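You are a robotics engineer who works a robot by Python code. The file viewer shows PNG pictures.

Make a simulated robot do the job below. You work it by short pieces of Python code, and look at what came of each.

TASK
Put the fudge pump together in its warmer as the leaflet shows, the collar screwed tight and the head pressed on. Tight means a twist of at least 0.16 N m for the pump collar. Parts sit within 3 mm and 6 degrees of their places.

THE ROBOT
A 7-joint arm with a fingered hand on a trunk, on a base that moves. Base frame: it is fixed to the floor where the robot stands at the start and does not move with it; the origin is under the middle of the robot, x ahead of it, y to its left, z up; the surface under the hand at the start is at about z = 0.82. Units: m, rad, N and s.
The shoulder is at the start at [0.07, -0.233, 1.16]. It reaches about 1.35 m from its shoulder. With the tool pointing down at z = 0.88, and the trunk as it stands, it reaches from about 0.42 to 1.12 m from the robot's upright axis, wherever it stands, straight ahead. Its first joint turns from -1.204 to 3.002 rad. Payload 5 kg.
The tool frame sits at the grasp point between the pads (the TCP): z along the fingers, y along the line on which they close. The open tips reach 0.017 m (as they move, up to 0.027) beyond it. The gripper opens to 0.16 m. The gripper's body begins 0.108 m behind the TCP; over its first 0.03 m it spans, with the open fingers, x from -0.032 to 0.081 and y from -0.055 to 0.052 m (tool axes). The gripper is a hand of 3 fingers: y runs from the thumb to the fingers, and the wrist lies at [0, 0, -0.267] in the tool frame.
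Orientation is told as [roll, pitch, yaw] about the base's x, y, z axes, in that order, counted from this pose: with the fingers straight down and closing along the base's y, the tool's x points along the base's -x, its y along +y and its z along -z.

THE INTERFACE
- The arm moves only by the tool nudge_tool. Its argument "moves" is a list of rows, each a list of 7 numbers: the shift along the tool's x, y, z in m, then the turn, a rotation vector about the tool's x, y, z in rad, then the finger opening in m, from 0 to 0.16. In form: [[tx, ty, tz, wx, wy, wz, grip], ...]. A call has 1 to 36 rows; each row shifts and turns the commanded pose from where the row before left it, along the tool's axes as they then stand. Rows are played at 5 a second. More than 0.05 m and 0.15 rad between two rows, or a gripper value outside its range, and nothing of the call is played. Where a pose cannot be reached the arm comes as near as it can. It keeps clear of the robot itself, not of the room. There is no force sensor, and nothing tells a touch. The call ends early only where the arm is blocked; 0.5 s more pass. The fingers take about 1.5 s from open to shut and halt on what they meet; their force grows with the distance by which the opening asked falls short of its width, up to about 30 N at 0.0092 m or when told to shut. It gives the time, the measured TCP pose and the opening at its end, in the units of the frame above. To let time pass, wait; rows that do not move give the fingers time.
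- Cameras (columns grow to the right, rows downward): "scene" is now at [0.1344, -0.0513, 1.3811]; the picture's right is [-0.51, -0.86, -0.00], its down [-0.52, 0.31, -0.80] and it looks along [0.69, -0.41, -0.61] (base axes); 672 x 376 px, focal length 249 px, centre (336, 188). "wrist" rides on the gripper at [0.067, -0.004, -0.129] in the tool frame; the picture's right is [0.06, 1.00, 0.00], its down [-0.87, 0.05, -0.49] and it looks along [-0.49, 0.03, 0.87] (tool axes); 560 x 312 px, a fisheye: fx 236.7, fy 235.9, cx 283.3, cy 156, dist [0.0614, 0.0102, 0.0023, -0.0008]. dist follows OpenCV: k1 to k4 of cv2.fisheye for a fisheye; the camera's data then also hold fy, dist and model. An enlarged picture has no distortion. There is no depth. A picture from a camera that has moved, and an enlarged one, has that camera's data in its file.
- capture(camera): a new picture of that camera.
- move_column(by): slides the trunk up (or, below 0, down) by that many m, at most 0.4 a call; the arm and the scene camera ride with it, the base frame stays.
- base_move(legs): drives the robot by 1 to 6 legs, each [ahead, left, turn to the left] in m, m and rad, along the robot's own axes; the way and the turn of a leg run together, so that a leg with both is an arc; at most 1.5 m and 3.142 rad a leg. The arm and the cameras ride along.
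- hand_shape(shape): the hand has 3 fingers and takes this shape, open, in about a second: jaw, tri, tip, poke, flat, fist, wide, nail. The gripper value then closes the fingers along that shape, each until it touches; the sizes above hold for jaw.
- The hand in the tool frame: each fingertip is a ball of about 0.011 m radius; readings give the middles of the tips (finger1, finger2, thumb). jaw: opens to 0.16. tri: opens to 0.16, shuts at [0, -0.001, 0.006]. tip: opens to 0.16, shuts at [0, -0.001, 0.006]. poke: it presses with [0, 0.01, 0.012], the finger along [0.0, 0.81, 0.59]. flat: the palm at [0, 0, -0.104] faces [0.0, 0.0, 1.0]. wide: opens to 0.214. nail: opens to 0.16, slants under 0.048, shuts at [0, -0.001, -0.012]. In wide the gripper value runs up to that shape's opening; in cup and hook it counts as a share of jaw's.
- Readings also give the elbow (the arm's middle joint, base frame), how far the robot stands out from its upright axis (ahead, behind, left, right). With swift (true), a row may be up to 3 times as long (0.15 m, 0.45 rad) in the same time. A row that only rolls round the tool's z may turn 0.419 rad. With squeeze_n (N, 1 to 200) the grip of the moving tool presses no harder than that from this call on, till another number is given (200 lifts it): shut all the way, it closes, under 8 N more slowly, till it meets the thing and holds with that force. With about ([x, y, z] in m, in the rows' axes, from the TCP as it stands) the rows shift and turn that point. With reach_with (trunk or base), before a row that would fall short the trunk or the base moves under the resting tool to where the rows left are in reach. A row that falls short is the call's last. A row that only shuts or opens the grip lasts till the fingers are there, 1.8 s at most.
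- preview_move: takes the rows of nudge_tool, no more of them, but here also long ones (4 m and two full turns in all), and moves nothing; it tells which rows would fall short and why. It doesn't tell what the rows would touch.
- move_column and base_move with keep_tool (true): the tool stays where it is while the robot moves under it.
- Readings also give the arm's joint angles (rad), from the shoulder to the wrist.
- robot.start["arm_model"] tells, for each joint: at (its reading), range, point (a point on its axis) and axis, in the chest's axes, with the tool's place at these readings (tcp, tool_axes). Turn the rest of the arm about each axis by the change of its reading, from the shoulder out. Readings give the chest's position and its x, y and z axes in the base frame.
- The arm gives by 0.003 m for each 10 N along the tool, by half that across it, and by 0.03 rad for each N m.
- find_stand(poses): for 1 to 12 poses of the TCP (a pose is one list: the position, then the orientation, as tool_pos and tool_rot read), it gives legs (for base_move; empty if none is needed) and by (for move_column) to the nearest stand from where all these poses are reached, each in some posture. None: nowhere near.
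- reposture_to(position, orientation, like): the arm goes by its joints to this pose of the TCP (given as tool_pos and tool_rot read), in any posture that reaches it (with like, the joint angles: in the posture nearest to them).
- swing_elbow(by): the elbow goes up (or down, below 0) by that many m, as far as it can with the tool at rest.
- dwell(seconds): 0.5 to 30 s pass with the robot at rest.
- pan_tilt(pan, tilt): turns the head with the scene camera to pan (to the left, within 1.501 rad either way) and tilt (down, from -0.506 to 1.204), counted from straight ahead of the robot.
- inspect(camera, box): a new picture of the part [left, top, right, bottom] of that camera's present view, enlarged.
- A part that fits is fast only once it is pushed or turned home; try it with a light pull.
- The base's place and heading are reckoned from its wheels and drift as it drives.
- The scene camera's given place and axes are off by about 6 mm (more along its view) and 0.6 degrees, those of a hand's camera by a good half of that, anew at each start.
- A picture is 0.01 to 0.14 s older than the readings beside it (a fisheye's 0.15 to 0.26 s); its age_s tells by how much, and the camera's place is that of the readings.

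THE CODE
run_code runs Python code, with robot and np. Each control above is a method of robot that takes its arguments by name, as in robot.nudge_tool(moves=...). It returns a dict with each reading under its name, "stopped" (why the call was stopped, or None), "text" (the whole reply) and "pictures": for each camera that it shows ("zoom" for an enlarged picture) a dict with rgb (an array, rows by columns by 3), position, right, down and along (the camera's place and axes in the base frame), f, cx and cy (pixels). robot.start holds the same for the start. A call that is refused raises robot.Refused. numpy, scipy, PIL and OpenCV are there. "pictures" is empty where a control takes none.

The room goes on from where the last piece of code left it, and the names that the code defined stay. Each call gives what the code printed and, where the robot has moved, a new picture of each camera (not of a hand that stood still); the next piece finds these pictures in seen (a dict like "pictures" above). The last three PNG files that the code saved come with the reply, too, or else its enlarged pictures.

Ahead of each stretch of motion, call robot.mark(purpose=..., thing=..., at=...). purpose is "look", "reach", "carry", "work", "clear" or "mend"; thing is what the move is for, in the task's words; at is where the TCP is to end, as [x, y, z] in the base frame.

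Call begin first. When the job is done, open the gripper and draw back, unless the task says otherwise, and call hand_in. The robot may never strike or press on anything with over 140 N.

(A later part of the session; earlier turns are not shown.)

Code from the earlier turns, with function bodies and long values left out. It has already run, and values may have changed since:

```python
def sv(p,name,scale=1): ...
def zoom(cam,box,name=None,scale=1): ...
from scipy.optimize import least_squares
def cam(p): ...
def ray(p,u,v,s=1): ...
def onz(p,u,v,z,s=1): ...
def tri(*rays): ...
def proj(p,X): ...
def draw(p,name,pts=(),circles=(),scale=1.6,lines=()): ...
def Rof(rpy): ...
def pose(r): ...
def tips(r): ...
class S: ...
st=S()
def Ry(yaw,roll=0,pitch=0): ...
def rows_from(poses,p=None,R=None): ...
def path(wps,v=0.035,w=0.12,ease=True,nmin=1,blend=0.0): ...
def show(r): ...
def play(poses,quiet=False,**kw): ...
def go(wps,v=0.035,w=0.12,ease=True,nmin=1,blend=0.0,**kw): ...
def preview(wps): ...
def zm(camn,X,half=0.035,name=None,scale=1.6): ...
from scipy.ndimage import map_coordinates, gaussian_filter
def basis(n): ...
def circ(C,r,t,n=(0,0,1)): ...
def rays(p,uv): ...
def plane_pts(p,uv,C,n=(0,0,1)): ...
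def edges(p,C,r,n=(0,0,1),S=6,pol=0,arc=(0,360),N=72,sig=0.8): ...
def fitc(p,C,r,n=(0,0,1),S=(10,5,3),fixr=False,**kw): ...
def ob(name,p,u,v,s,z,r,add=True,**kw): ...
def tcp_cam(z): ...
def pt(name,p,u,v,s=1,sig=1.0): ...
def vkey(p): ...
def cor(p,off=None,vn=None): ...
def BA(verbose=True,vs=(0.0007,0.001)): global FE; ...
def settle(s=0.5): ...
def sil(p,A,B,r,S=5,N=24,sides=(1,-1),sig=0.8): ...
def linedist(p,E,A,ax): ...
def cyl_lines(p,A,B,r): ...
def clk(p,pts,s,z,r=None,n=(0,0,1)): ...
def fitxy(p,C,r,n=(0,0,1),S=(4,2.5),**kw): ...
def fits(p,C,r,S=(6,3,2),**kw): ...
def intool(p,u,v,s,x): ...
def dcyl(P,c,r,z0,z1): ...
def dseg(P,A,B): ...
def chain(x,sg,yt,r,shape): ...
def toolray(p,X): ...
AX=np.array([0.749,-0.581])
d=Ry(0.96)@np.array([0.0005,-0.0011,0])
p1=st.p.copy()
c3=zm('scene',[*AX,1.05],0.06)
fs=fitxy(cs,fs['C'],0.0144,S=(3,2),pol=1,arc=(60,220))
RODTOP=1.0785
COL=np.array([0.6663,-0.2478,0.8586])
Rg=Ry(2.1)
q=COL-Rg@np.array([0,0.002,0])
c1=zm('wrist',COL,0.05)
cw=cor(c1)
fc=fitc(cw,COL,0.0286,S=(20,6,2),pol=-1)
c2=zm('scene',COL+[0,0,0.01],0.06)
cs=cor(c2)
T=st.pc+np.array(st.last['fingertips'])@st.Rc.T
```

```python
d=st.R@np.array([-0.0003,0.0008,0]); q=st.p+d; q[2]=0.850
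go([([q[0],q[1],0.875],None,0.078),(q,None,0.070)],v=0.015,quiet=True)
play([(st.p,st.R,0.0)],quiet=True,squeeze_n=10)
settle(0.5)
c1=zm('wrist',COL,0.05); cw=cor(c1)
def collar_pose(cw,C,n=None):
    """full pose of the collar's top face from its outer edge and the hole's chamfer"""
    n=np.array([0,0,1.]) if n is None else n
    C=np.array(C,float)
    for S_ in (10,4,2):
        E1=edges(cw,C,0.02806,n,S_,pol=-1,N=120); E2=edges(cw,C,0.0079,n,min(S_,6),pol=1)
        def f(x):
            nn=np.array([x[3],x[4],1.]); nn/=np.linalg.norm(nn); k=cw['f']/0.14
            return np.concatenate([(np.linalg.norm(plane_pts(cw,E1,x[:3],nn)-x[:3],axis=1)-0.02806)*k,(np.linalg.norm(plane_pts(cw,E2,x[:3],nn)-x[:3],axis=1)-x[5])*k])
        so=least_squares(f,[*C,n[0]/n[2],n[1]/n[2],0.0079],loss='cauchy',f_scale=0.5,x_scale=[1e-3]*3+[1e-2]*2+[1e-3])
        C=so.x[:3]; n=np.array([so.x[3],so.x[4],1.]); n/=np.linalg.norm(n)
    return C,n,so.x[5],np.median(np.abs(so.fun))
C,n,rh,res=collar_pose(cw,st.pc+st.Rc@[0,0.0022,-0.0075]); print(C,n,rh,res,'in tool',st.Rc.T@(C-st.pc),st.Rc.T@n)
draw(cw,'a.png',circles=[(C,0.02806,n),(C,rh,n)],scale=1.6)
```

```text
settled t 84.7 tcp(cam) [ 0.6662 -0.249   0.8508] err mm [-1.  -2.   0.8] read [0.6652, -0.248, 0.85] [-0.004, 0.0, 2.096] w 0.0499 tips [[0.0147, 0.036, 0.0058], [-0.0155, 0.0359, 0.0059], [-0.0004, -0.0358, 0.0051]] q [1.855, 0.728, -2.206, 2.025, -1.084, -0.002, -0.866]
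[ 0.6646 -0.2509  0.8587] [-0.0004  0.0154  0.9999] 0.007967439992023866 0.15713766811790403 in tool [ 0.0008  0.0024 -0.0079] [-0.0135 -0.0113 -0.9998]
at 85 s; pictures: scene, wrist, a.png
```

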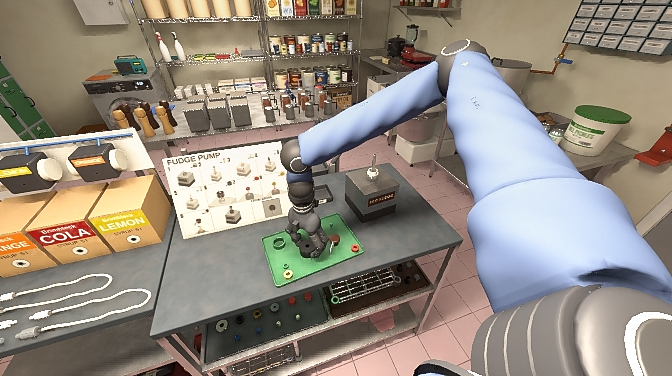

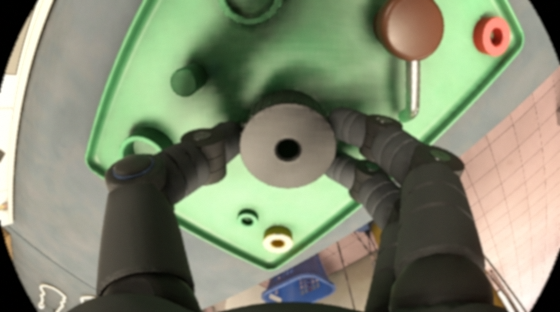

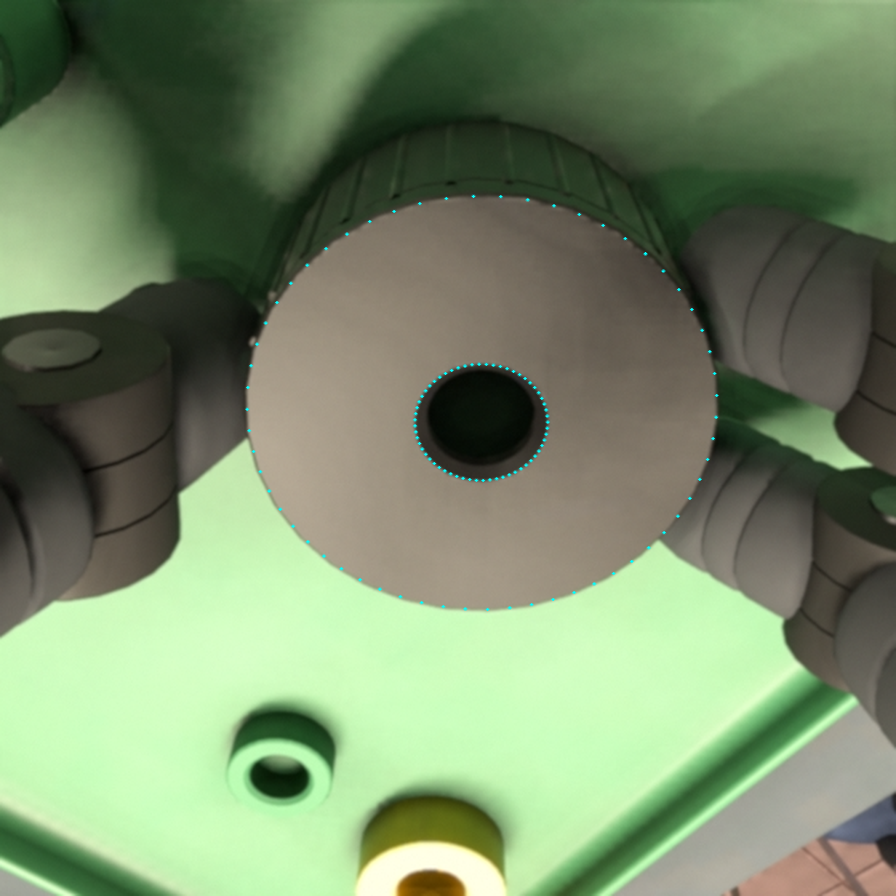

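```python
n_ref=st.Rc.T@n
Rg=Ry(3.3); CO=np.array([0.0006,0.0024,0])
q=np.array([*AX,0])-Rg@CO; q[2]=1.116; print(q)
robot.mark(purpose='carry',thing='pump collar',at=[float(q[0]),float(q[1]),1.02])
p0=st.p.copy()
go([([p0[0],p0[1],0.90],None,None),([0.685,-0.31,1.04],Ry(2.5),None),([0.725,-0.47,1.128],Ry(3.0),None),([q[0]-0.003,q[1]+0.02,1.128],Ry(3.25),None),(q,Rg,None)],v=0.036,w=0.135,blend=1.0,quiet=True)
settle(0.6)
c1=zm('wrist',st.pc+st.Rc@[0.01,0,0.01],0.05); cw=cor(c1)
C,n,rh,res=collar_pose(cw,st.pc+st.Rc@[0,0.0022,-0.0075]); print(C,n,rh,res,'in tool',st.Rc.T@(C-st.pc),st.Rc.T@n)
draw(cw,'a.png',circles=[(C,0.02806,n),(C,rh,n),([*AX,1.0005],0.022)],scale=1.8)
c2=zm('scene',[*AX,1.07],0.085); cs=cor(c2)
draw(cs,'b.png',circles=[(fs['C'],0.0144)],lines=[(fs['C'],fs['C']+[0,0,0.125])],scale=1.8)
```

```text
[ 0.748  -0.5787  1.116 ]
settled t 88.9 tcp(cam) [ 0.7465 -0.5811  1.1173] err mm [-1.5 -2.4  1.3] read [0.7461, -0.5805, 1.115] [0.005, 0.0, -2.985] w 0.0499 tips [[0.0147, 0.036, 0.0058], [-0.0155, 0.0359, 0.0059], [-0.0004, -0.0358, 0.0051]] q [2.356, 0.979, -2.409, 1.621, -1.405, 0.386, -2.801]
[ 0.7477 -0.5834  1.1247] [0.0064 0.0097 0.9999] 0.008027994468585346 0.20992682940164215 in tool [ 0.0008  0.0025 -0.0074] [ 0.0079 -0.0036 -1.    ]
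at 89 s; pictures: scene, wrist, a.png, b.png
```

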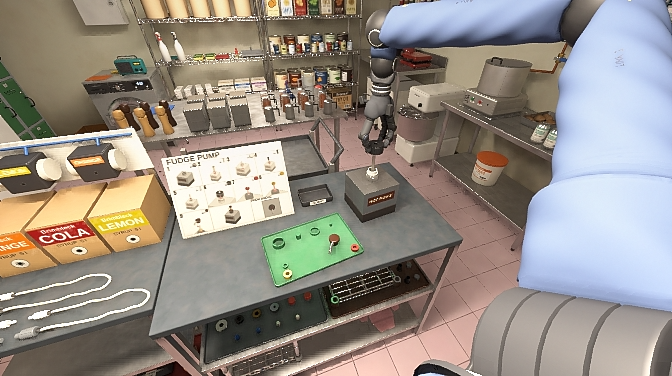

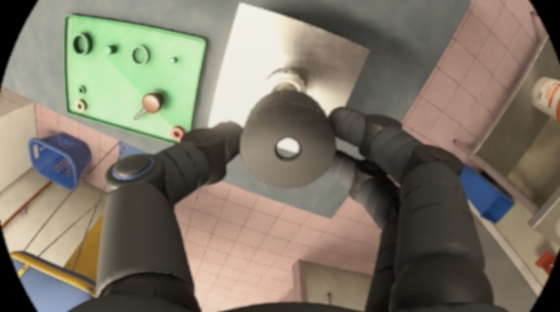

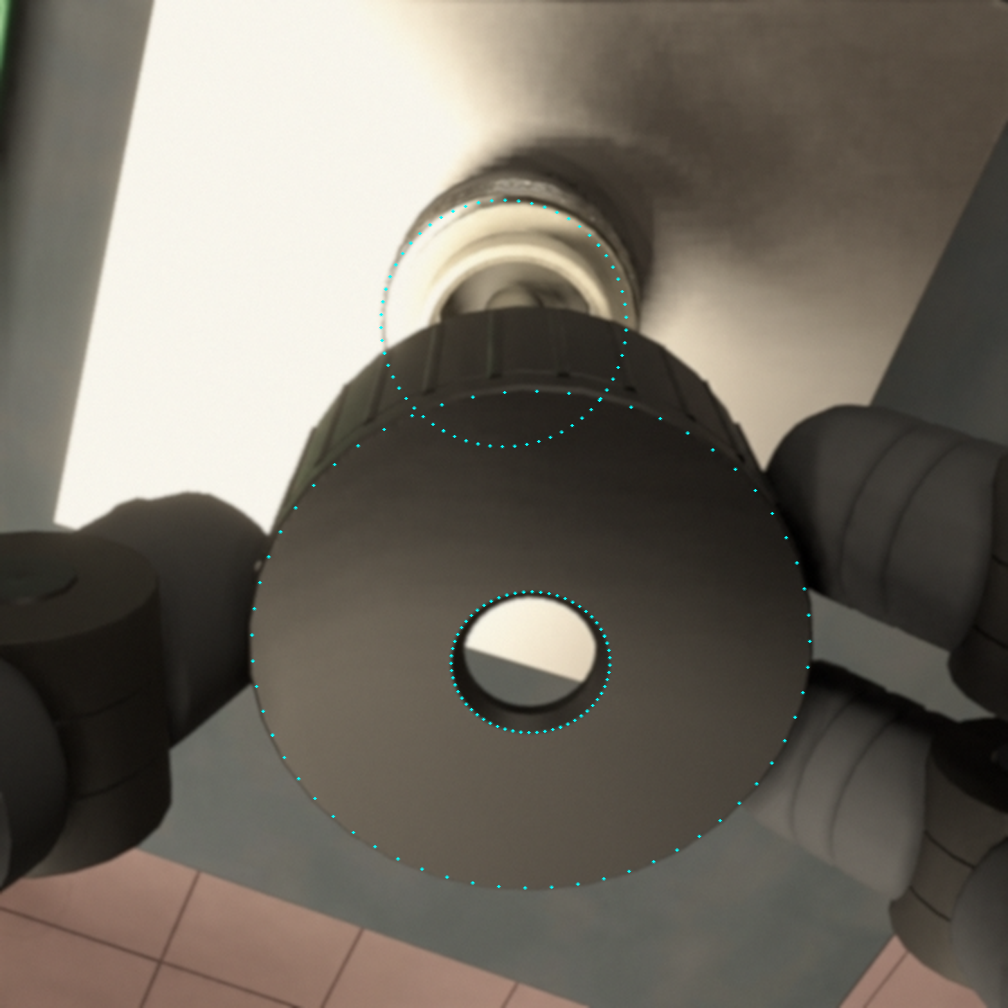

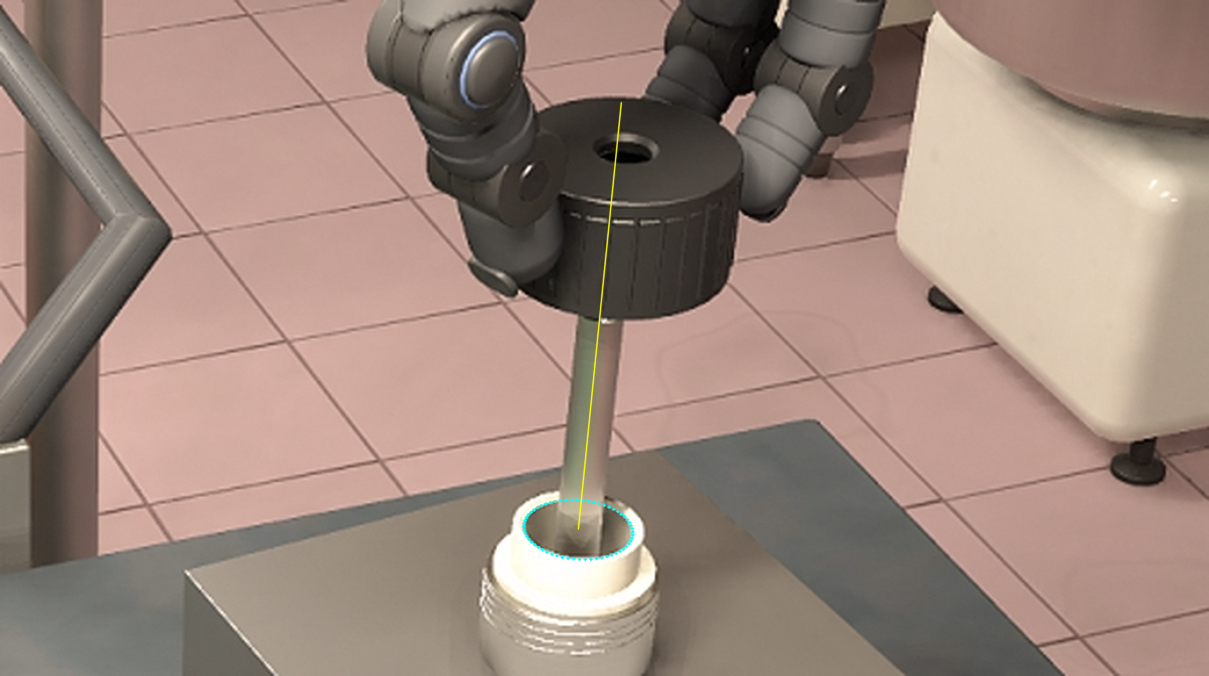

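```python
c4=zm('wrist',[AX[0]+0.008,AX[1],1.003],0.035); cb=cor(c4)
B=onz(cw,516,335,1.0108,1.8)
fb=fitxy(cb,B,0.0144,S=(14,5,2),pol=1,arc=(-50,70)); print('bore',fb['C'],fb['rms'],fb['n'])
ff=fitxy(cb,[*fb['C'][:2],1.0005],0.022,S=(4,2),pol=-1,arc=(-70,60)); print('flange',ff['C'],ff['rms'],ff['n'])
draw(cb,'a.png',circles=[(fb['C'],0.0144),(ff['C'],0.022)],scale=1.6)
c5=zm('scene',[*AX,1.10],0.04); cs5=cor(c5)
fh=fitc(cs5,onz(cs,626,148,1.1245,1.8),0.008,S=(3,2)); print('hole',fh['C'],fh['r'],fh['rms'])
top=np.array([*fs['C'][:2],1.072]); Es=sil(cs5,top-[0,0,0.012],top,0.00575,S=5)
lat=np.array([-0.647,-0.763,0])
so=least_squares(lambda x:(linedist(cs5,Es,top+x[0]*lat,np.array([0,0,1.]))-x[1])*3000,[0,0.00575],loss='cauchy',x_scale=1e-3); rt=top+so.x[0]*lat
o=cs5['position']; dd=(rt-o); lat=np.cross(dd,[0,0,1]); lat/=np.linalg.norm(lat)
print('rod',rt,so.x[1],'hole - rod lateral mm',(fh['C']-rt)@lat*1000,lat)
print('wrist: hole - bore',(C-fb['C'])[:2]*1000,(C-ff['C'])[:2]*1000,'lateral',(C-fb['C'])@lat*1000)
draw(cs5,'b.png',circles=[(fh['C'],fh['r'])],lines=cyl_lines(cs5,rt-[0,0,0.012],rt+[0,0,0.052],so.x[1]),scale=1.6)
```

```text
bore [ 0.7496 -0.5824  1.0108] 0.5171619901002023 50
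flange [ 0.749  -0.5827  1.0005] 0.24331661374864866 36
hole [ 0.7479 -0.5793  1.1245] 0.008103612975278982 0.4617060361775306
rod [ 0.7501 -0.5786  1.072 ] 0.005893109615224803 hole - rod lateral mm 1.9572204156192834 [-0.648  -0.7616  0.    ]
wrist: hole - bore [-1.9271 -0.9567] [-1.364  -0.6577] lateral 1.9774266700758643
at 89 s; pictures: a.png, b.png
```

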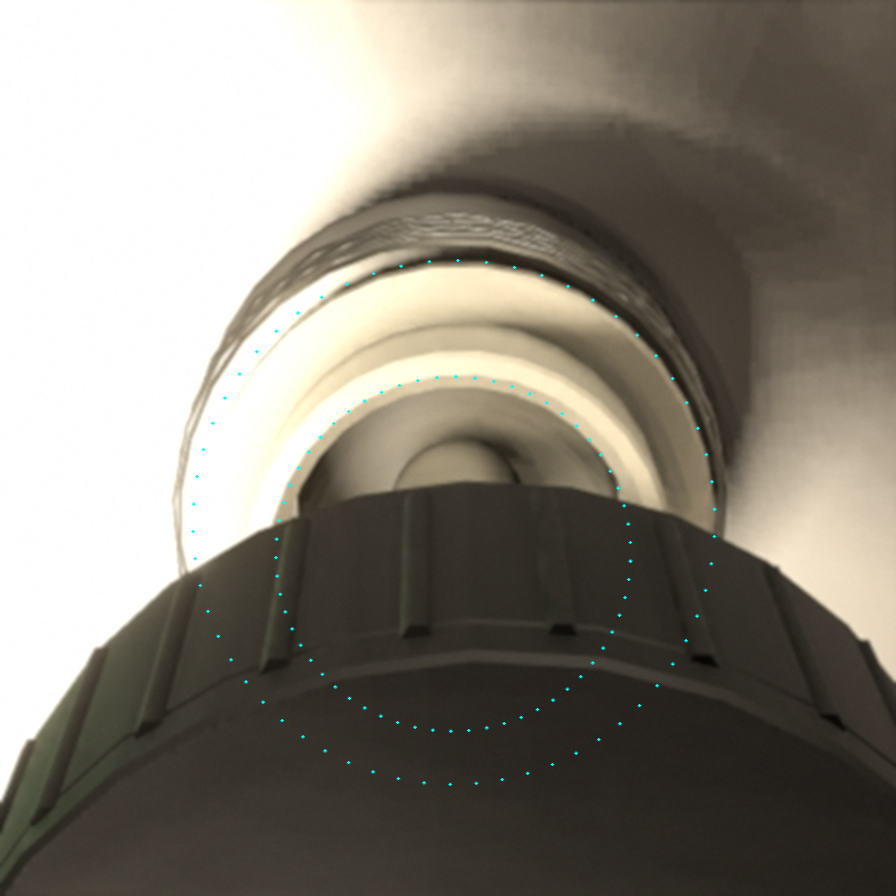

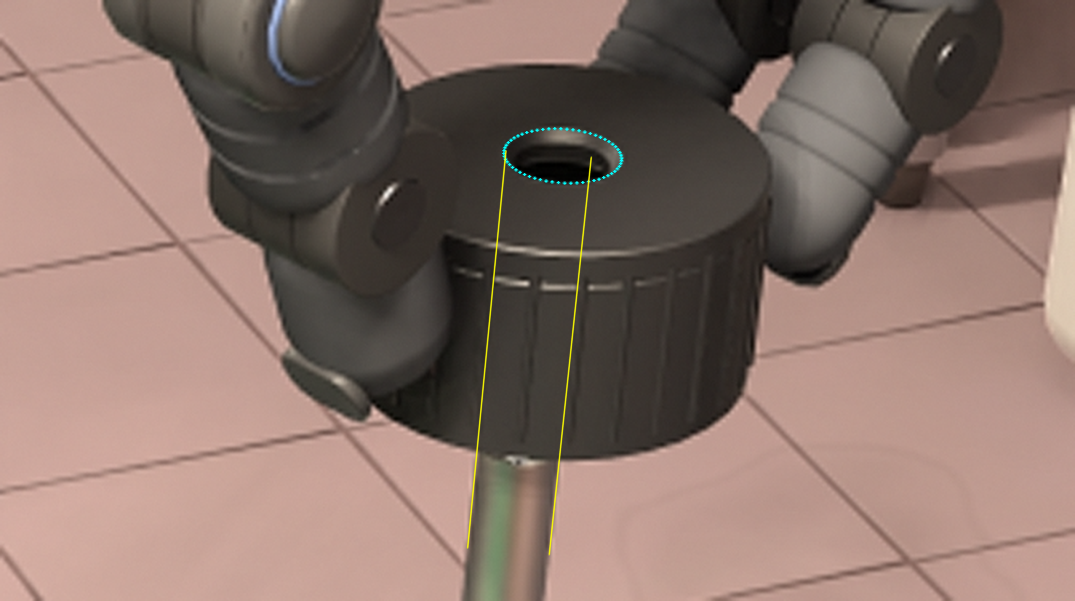

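```python
p1=st.p+[0.0017,0.0008,0]
go([(p1+[0,0,-0.012],None,None),(p1+[0,0,-0.038],None,None)],v=0.011,quiet=True)
settle(0.5)
c1=zm('wrist',st.pc+st.Rc@[0.0,0.002,-0.005],0.022); cw=cor(c1)
Ch=st.pc+st.Rc@[0.0008,0.0025,-0.0074]
draw(cw,'a.png',circles=[(Ch,0.008),([*Ch[:2],RODTOP],0.0046)],scale=1.5)
c5=zm('scene',[*AX,1.06],0.05); cs5=cor(c5)
draw(cs5,'b.png',lines=cyl_lines(cs5,rt-[0,0,0.05],rt+[0,0,0.02],0.0059),scale=1.6)
```

```text
settled t 90.6 tcp(cam) [ 0.7487 -0.5795  1.0797] err mm [-1.1 -1.6  1.7] read [0.7476, -0.5795, 1.0791] [-0.001, 0.002, -2.985] w 0.0499 tips [[0.0147, 0.036, 0.0058], [-0.0155, 0.0359, 0.0059], [-0.0004, -0.0358, 0.0051]] q [2.304, 0.995, -2.402, 1.634, -1.36, 0.354, -2.782]
at 91 s; pictures: scene, wrist, a.png, b.png
```

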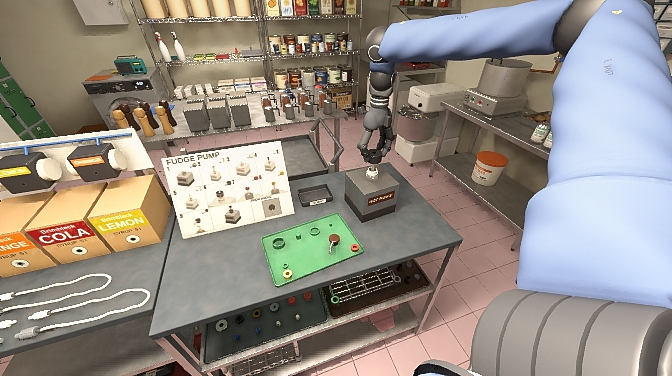

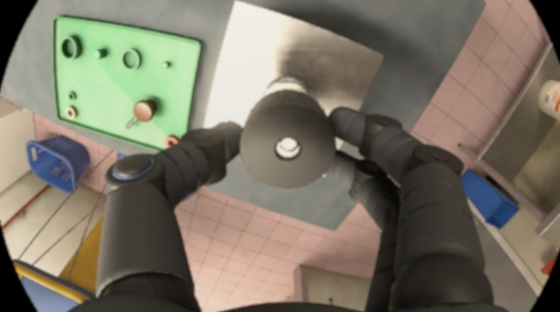

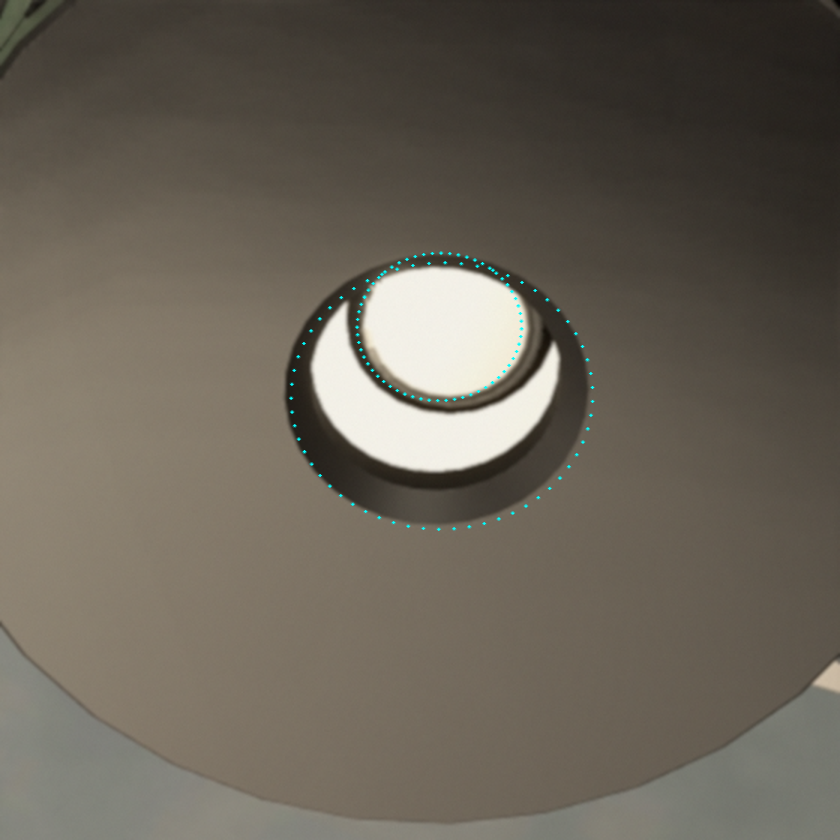

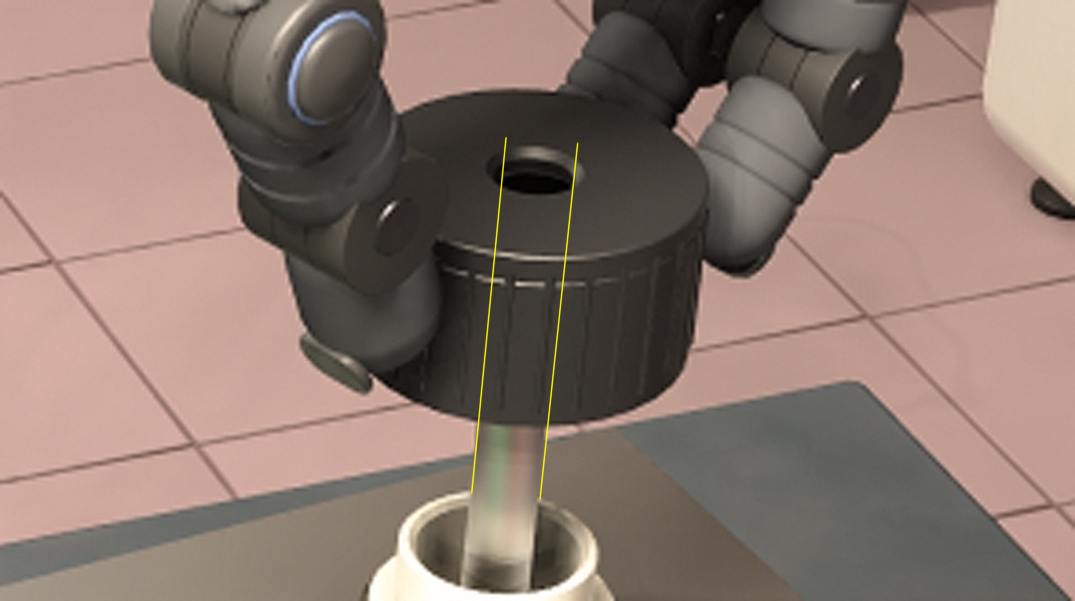

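```python
p1=st.p+st.R@np.array([0,0.0004,0])
play([(p1+[0,0,-dz],st.R,0) for dz in (0.003,0.006,0.010,0.016,0.026,0.036,0.045,0.051,0.054)],quiet=True)
settle(0.5)
c1=zm('wrist',st.pc+st.Rc@[0.005,0.002,-0.01],0.05); cw=cor(c1)
C,n,rh,res=collar_pose(cw,st.pc+st.Rc@[0.0008,0.0025,-0.0074]); print(C,n,rh,res,'in tool',st.Rc.T@(C-st.pc),st.Rc.T@n)
draw(cw,'a.png',circles=[(C,0.02806,n),([*C[:2],RODTOP],0.00575),([*C[:2],0.9711],0.0232)],scale=1.6)
c5=zm('scene',[*AX,1.025],0.062); cs5=cor(c5)
draw(cs5,'b.png',circles=[([*fs['C'][:2],0.9715],0.0232),([*fs['C'][:2],C[2]],0.0283),([*fs['C'][:2],RODTOP],0.00575)],scale=1.8)
```

```text
settled t 93.3 tcp(cam) [ 0.748  -0.5798  1.0264] err mm [-1.8 -1.5  2.4] read [0.7489, -0.5807, 1.0255] [-0.001, 0.002, -2.985] w 0.0499 tips [[0.0147, 0.036, 0.0058], [-0.0155, 0.0359, 0.0059], [-0.0004, -0.0358, 0.0051]] q [2.239, 1.007, -2.416, 1.646, -1.286, 0.311, -2.761]
[ 0.7496 -0.5818  1.0344] [ 0.0648 -0.028   0.9975] 0.00790336225370253 0.29204410666828595 in tool [ 0.0013  0.0021 -0.008 ] [ 0.0617  0.0367 -0.9974]
at 93 s; pictures: scene, wrist, a.png, b.png
```

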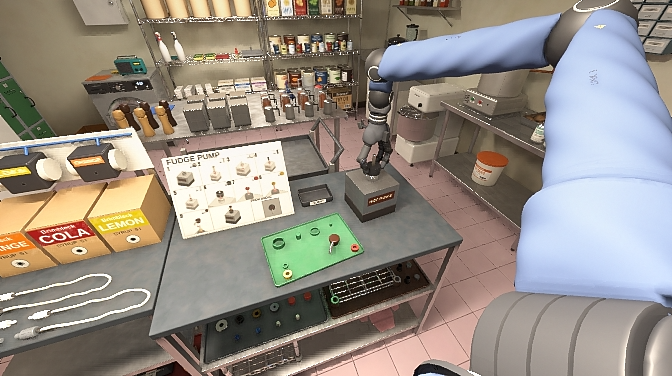

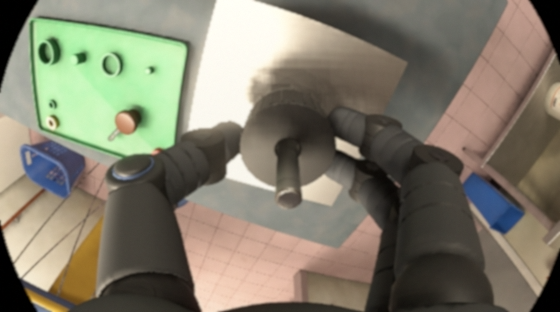

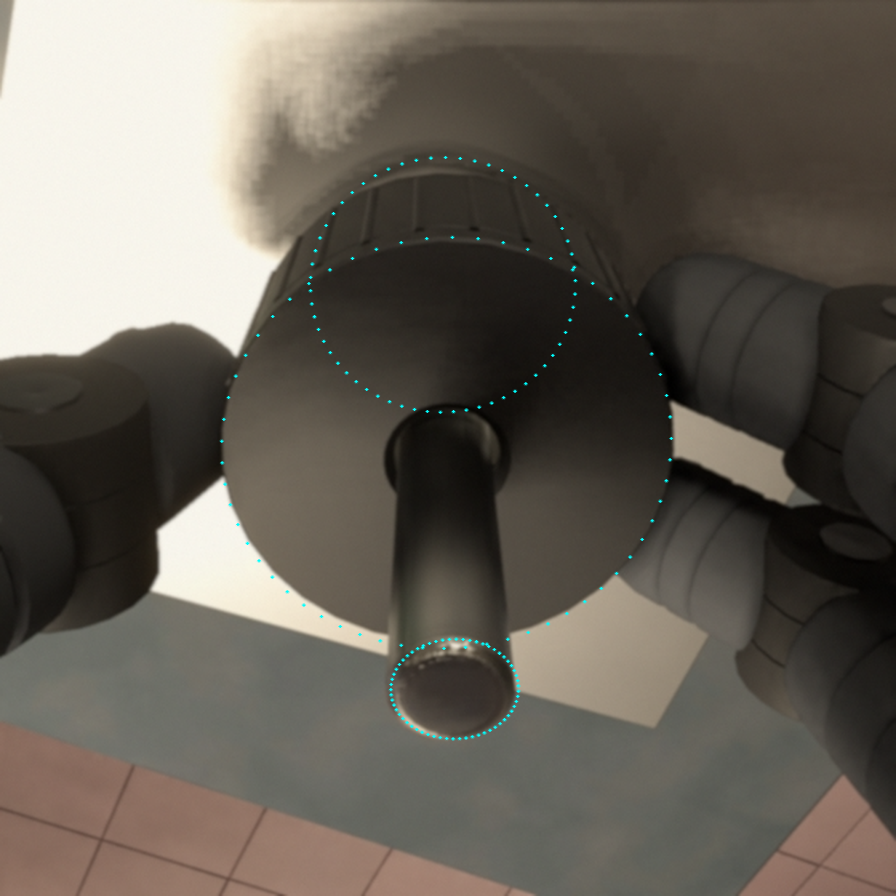

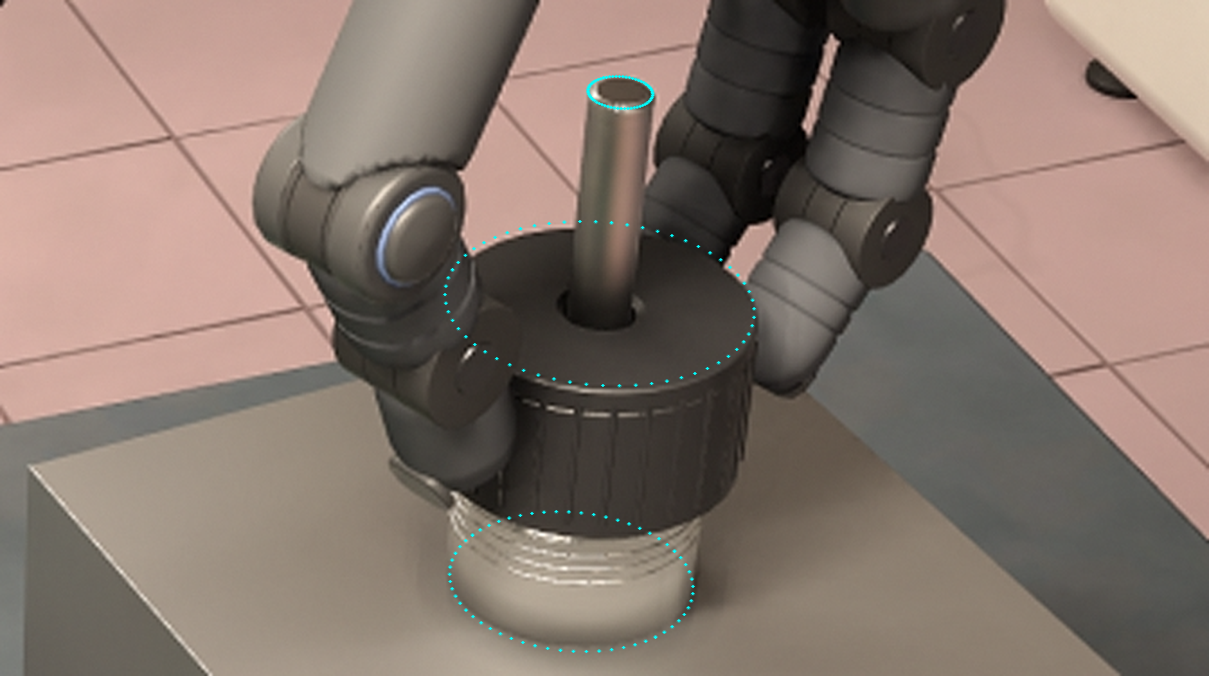

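```python
SB=[352,150,396,186]
def scene_fix(name=None):
    z=robot.inspect(camera='scene',box=SB)['pictures']['zoom']; z['cam']='scene'; z['read']=st.last
    c=cor(z)
    if name: sv(z,name,1.8)
    return c
def subedge(im,u,v,S=8,horiz=False,w=4):
    g=gaussian_filter(im.astype(float).mean(2),0.7)
    pr=g[int(v)-w:int(v)+w+1,int(u)-S:int(u)+S+1].mean(0) if horiz else g[int(v)-S:int(v)+S+1,int(u)-w:int(u)+w+1].mean(1)
    d=np.abs(np.gradient(pr)); i=d.argmax(); j=np.arange(max(0,i-2),min(len(d),i+3))
    return (int(u) if horiz else int(v))-S+(j@d[j])/d[j].sum()
s0=scene_fix('c.png')
p1=st.p.copy()
play([(p1+[0,0,-dz],st.R,0) for dz in (0.002,0.004,0.006,0.007)],quiet=True)
settle(0.5)
s1=scene_fix('b.png')
c1=zm('wrist',st.pc+st.Rc@[0.005,0.002,-0.01],0.05); cw=cor(c1)
draw(cw,'a.png',circles=[(st.pc+st.Rc@[0.0008,0.0025,-0.0074],0.02806),([*C[:2],RODTOP],0.00575)],scale=1.6)
print(st.p, s1['f'],s1['cx'],s1['cy'])
```

```text
settled t 94.9 tcp(cam) [ 0.7494 -0.5785  1.0183] err mm [-0.4 -0.2  1.3] read [0.7483, -0.5796, 1.0186] [0.0, 0.004, -2.985] w 0.0499 tips [[0.0152, 0.0352, 0.0061], [-0.0151, 0.035, 0.0061], [-0.0004, -0.0358, 0.0051]] q [2.231, 1.009, -2.416, 1.648, -1.278, 0.302, -2.758]
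[ 0.7498 -0.5783  1.017 ] 2604.9 -60.9 396.9
at 95 s; pictures: scene, wrist, c.png, b.png, a.png
```

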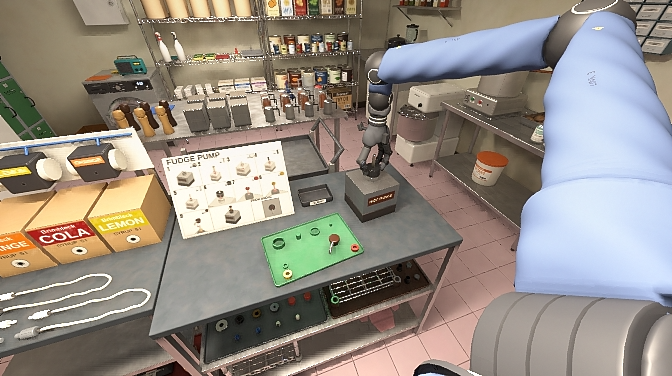

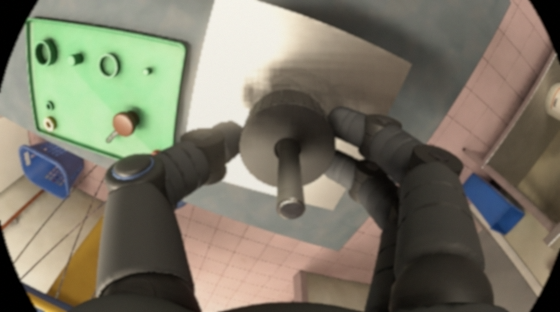

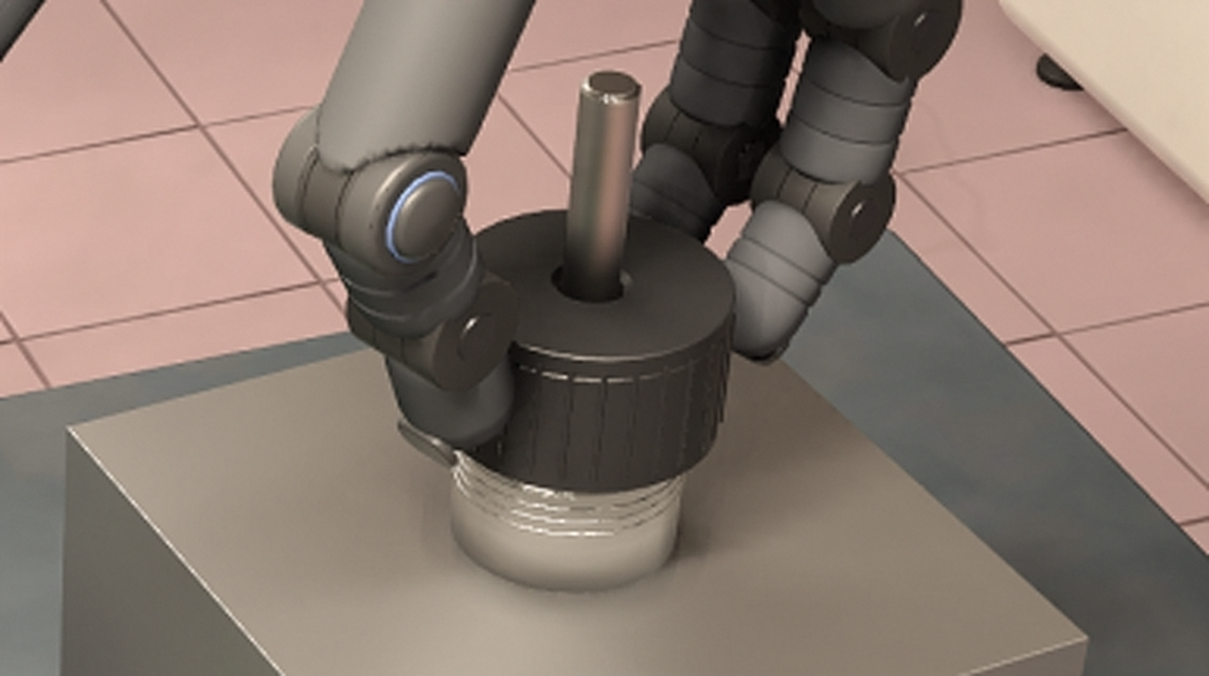

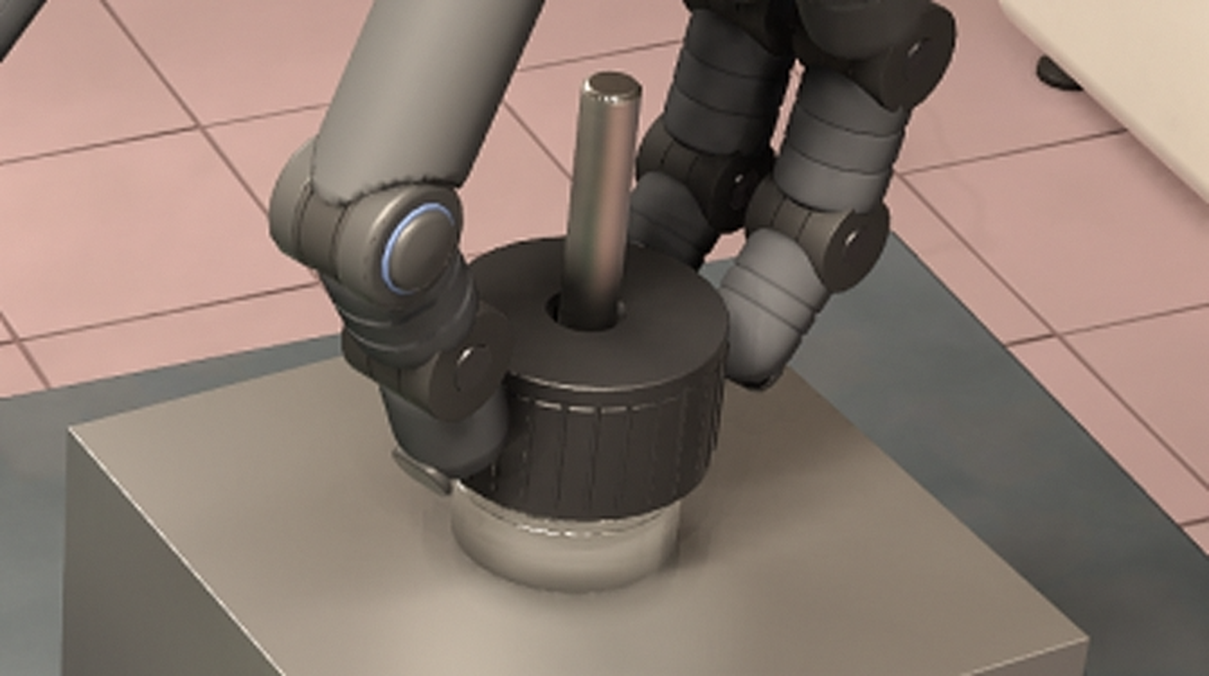

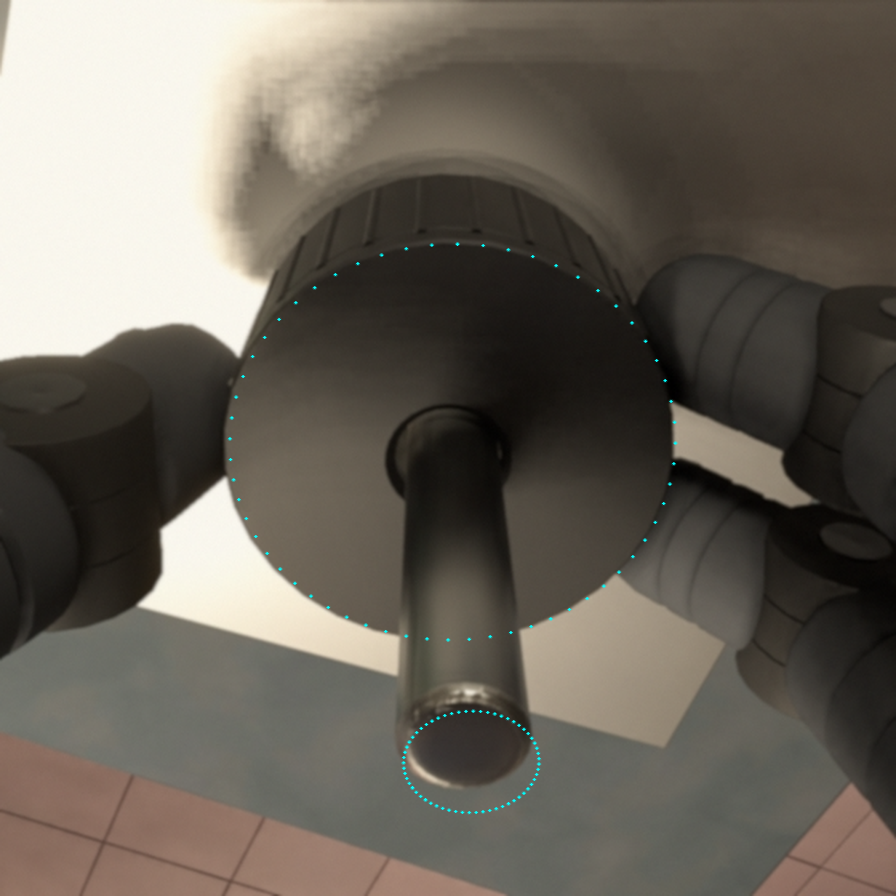

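```python
def collar_z(s):
    """height of the collar's lower edge over the warmer's top, from the fixed scene view"""
    im=s['rgb']; g=gaussian_filter(im.astype(float).mean(2),0.7)
    v_ref=subedge(im,70,225+0,S=8,w=1)
    pr=g[255:335,318:326].mean(1); d=np.gradient(pr); i=d.argmax(); j=np.arange(i-2,i+3); vb=255+(j@d[j])/d[j].sum()
    return vb,v_ref,round((vb-v_ref)/2.28,2)
print(collar_z(s0),collar_z(s1))
p1=st.p.copy()+[0.0002,0.0003,0]
play([(p1+[0,0,-dz],st.R,0) for dz in (0.002,0.004,0.0055)],quiet=True)
settle(0.5)
s2=scene_fix('b.png'); print(collar_z(s2),st.p)
```

```text
(np.float64(294.2775103841317), np.float64(228.36595170030688), np.float64(28.91)) (np.float64(289.76020793990125), np.float64(228.8558095270277), np.float64(26.71))
settled t 96.1 tcp(cam) [ 0.7488 -0.5795  1.0175] err mm [-1.2 -1.5  6. ] read [0.7486, -0.5796, 1.0169] [0.0, 0.004, -2.985] w 0.0506 tips [[0.0152, 0.0352, 0.0061], [-0.0148, 0.0363, 0.0058], [0.0, -0.0362, 0.0044]] q [2.224, 1.007, -2.414, 1.644, -1.274, 0.302, -2.758]
(np.float64(289.9299057496846), np.float64(229.4011677697982), np.float64(26.55)) [ 0.75   -0.578   1.0115]
at 96 s; pictures: scene, wrist, b.png
```

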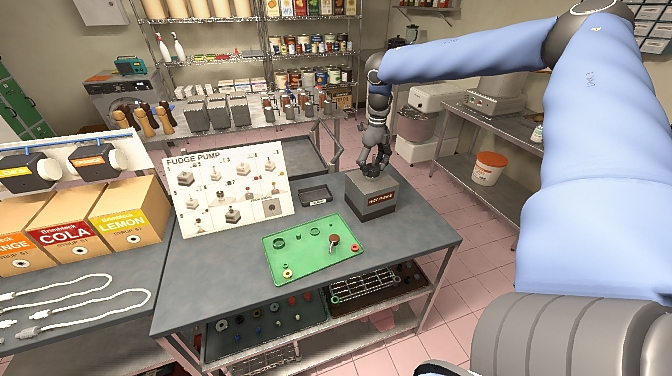

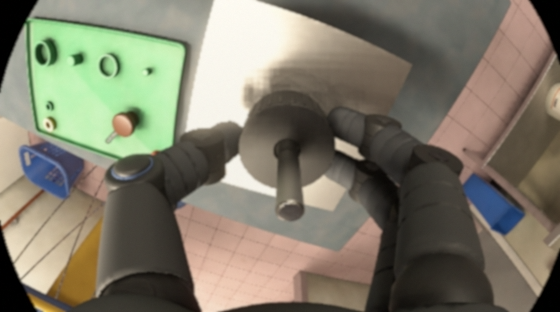

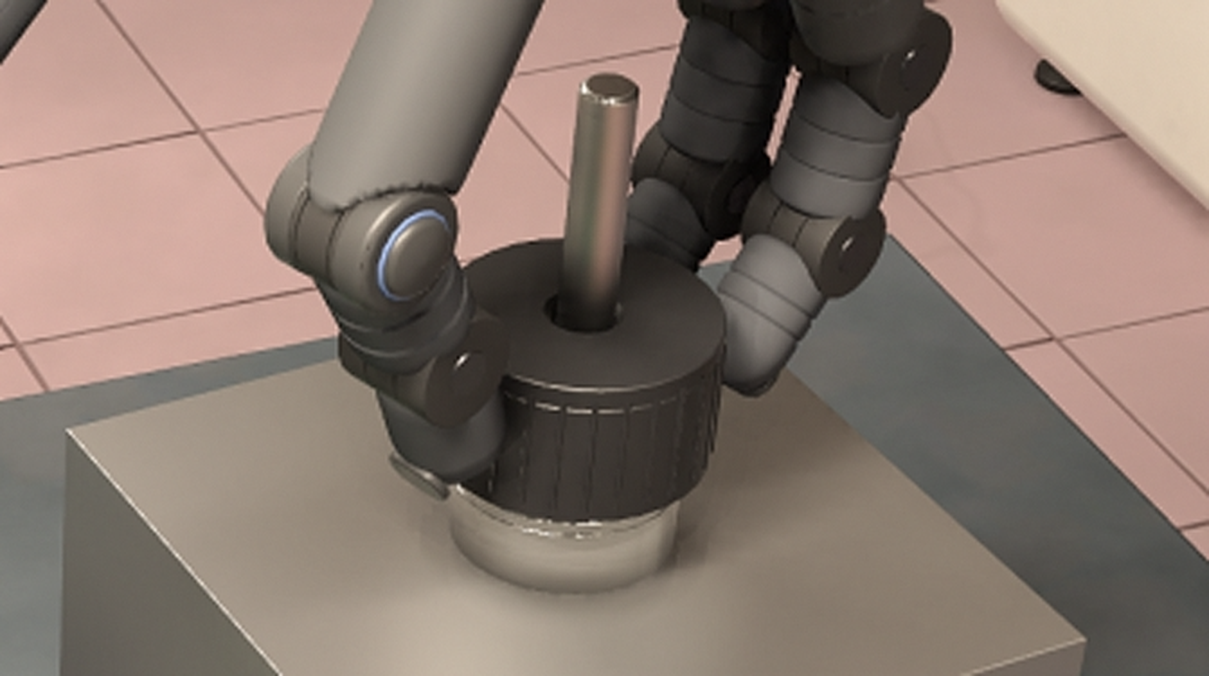

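```python
robot.mark(purpose='work',thing='pump collar',at=[0.750,-0.580,1.008])
AXC=np.array([0.7503,-0.5803]); CO=np.array([0.0004,0.0024,0]); st.yaw=3.3
def turn(y1,z1,step=0.145,g=None,g1=None,**kw):
    y0=st.yaw; z0=st.p[2]; n=int(np.ceil(abs(y1-y0)/step)); ps=[]
    d0=(st.p+st.R@CO)[:2]-AXC
    for a in np.arange(1,n+1)/n:
        R=Ry(y0+a*(y1-y0)); p=np.array([*(AXC+d0*max(0,1-a*n/6)),z0+a*(z1-z0)])-R@CO
        ps.append((p,R,st.g if g is None else g))
    st.yaw=y1
    return play(ps,quiet=True,**kw)
turn(0.96,1.0125)
settle(0.5)
s3=scene_fix('b.png'); print(collar_z(s3),st.p)
c1=zm('wrist',st.pc+st.Rc@[0.005,0.002,-0.01],0.05); cw=cor(c1)
draw(cw,'a.png',circles=[(st.pc+st.Rc@[0.0008,0.0025,-0.0074],0.02806)],scale=1.6)
```

```text
settled t 100.3 tcp(cam) [ 0.7515 -0.5829  1.0171] err mm [-1.  -1.5  4.6] read [0.7515, -0.5828, 1.0167] [0.006, 0.001, 0.958] w 0.0504 tips [[0.016, 0.0361, 0.0056], [-0.0148, 0.0363, 0.0058], [0.0, -0.0362, 0.0044]] q [2.096, 1.056, -2.203, 1.609, -1.4, 0.241, -0.464]
(np.float64(291.3477735310685), np.float64(227.96133397820637), np.float64(27.8)) [ 0.7525 -0.5813  1.0125]
at 100 s; pictures: scene, wrist, b.png, a.png
```

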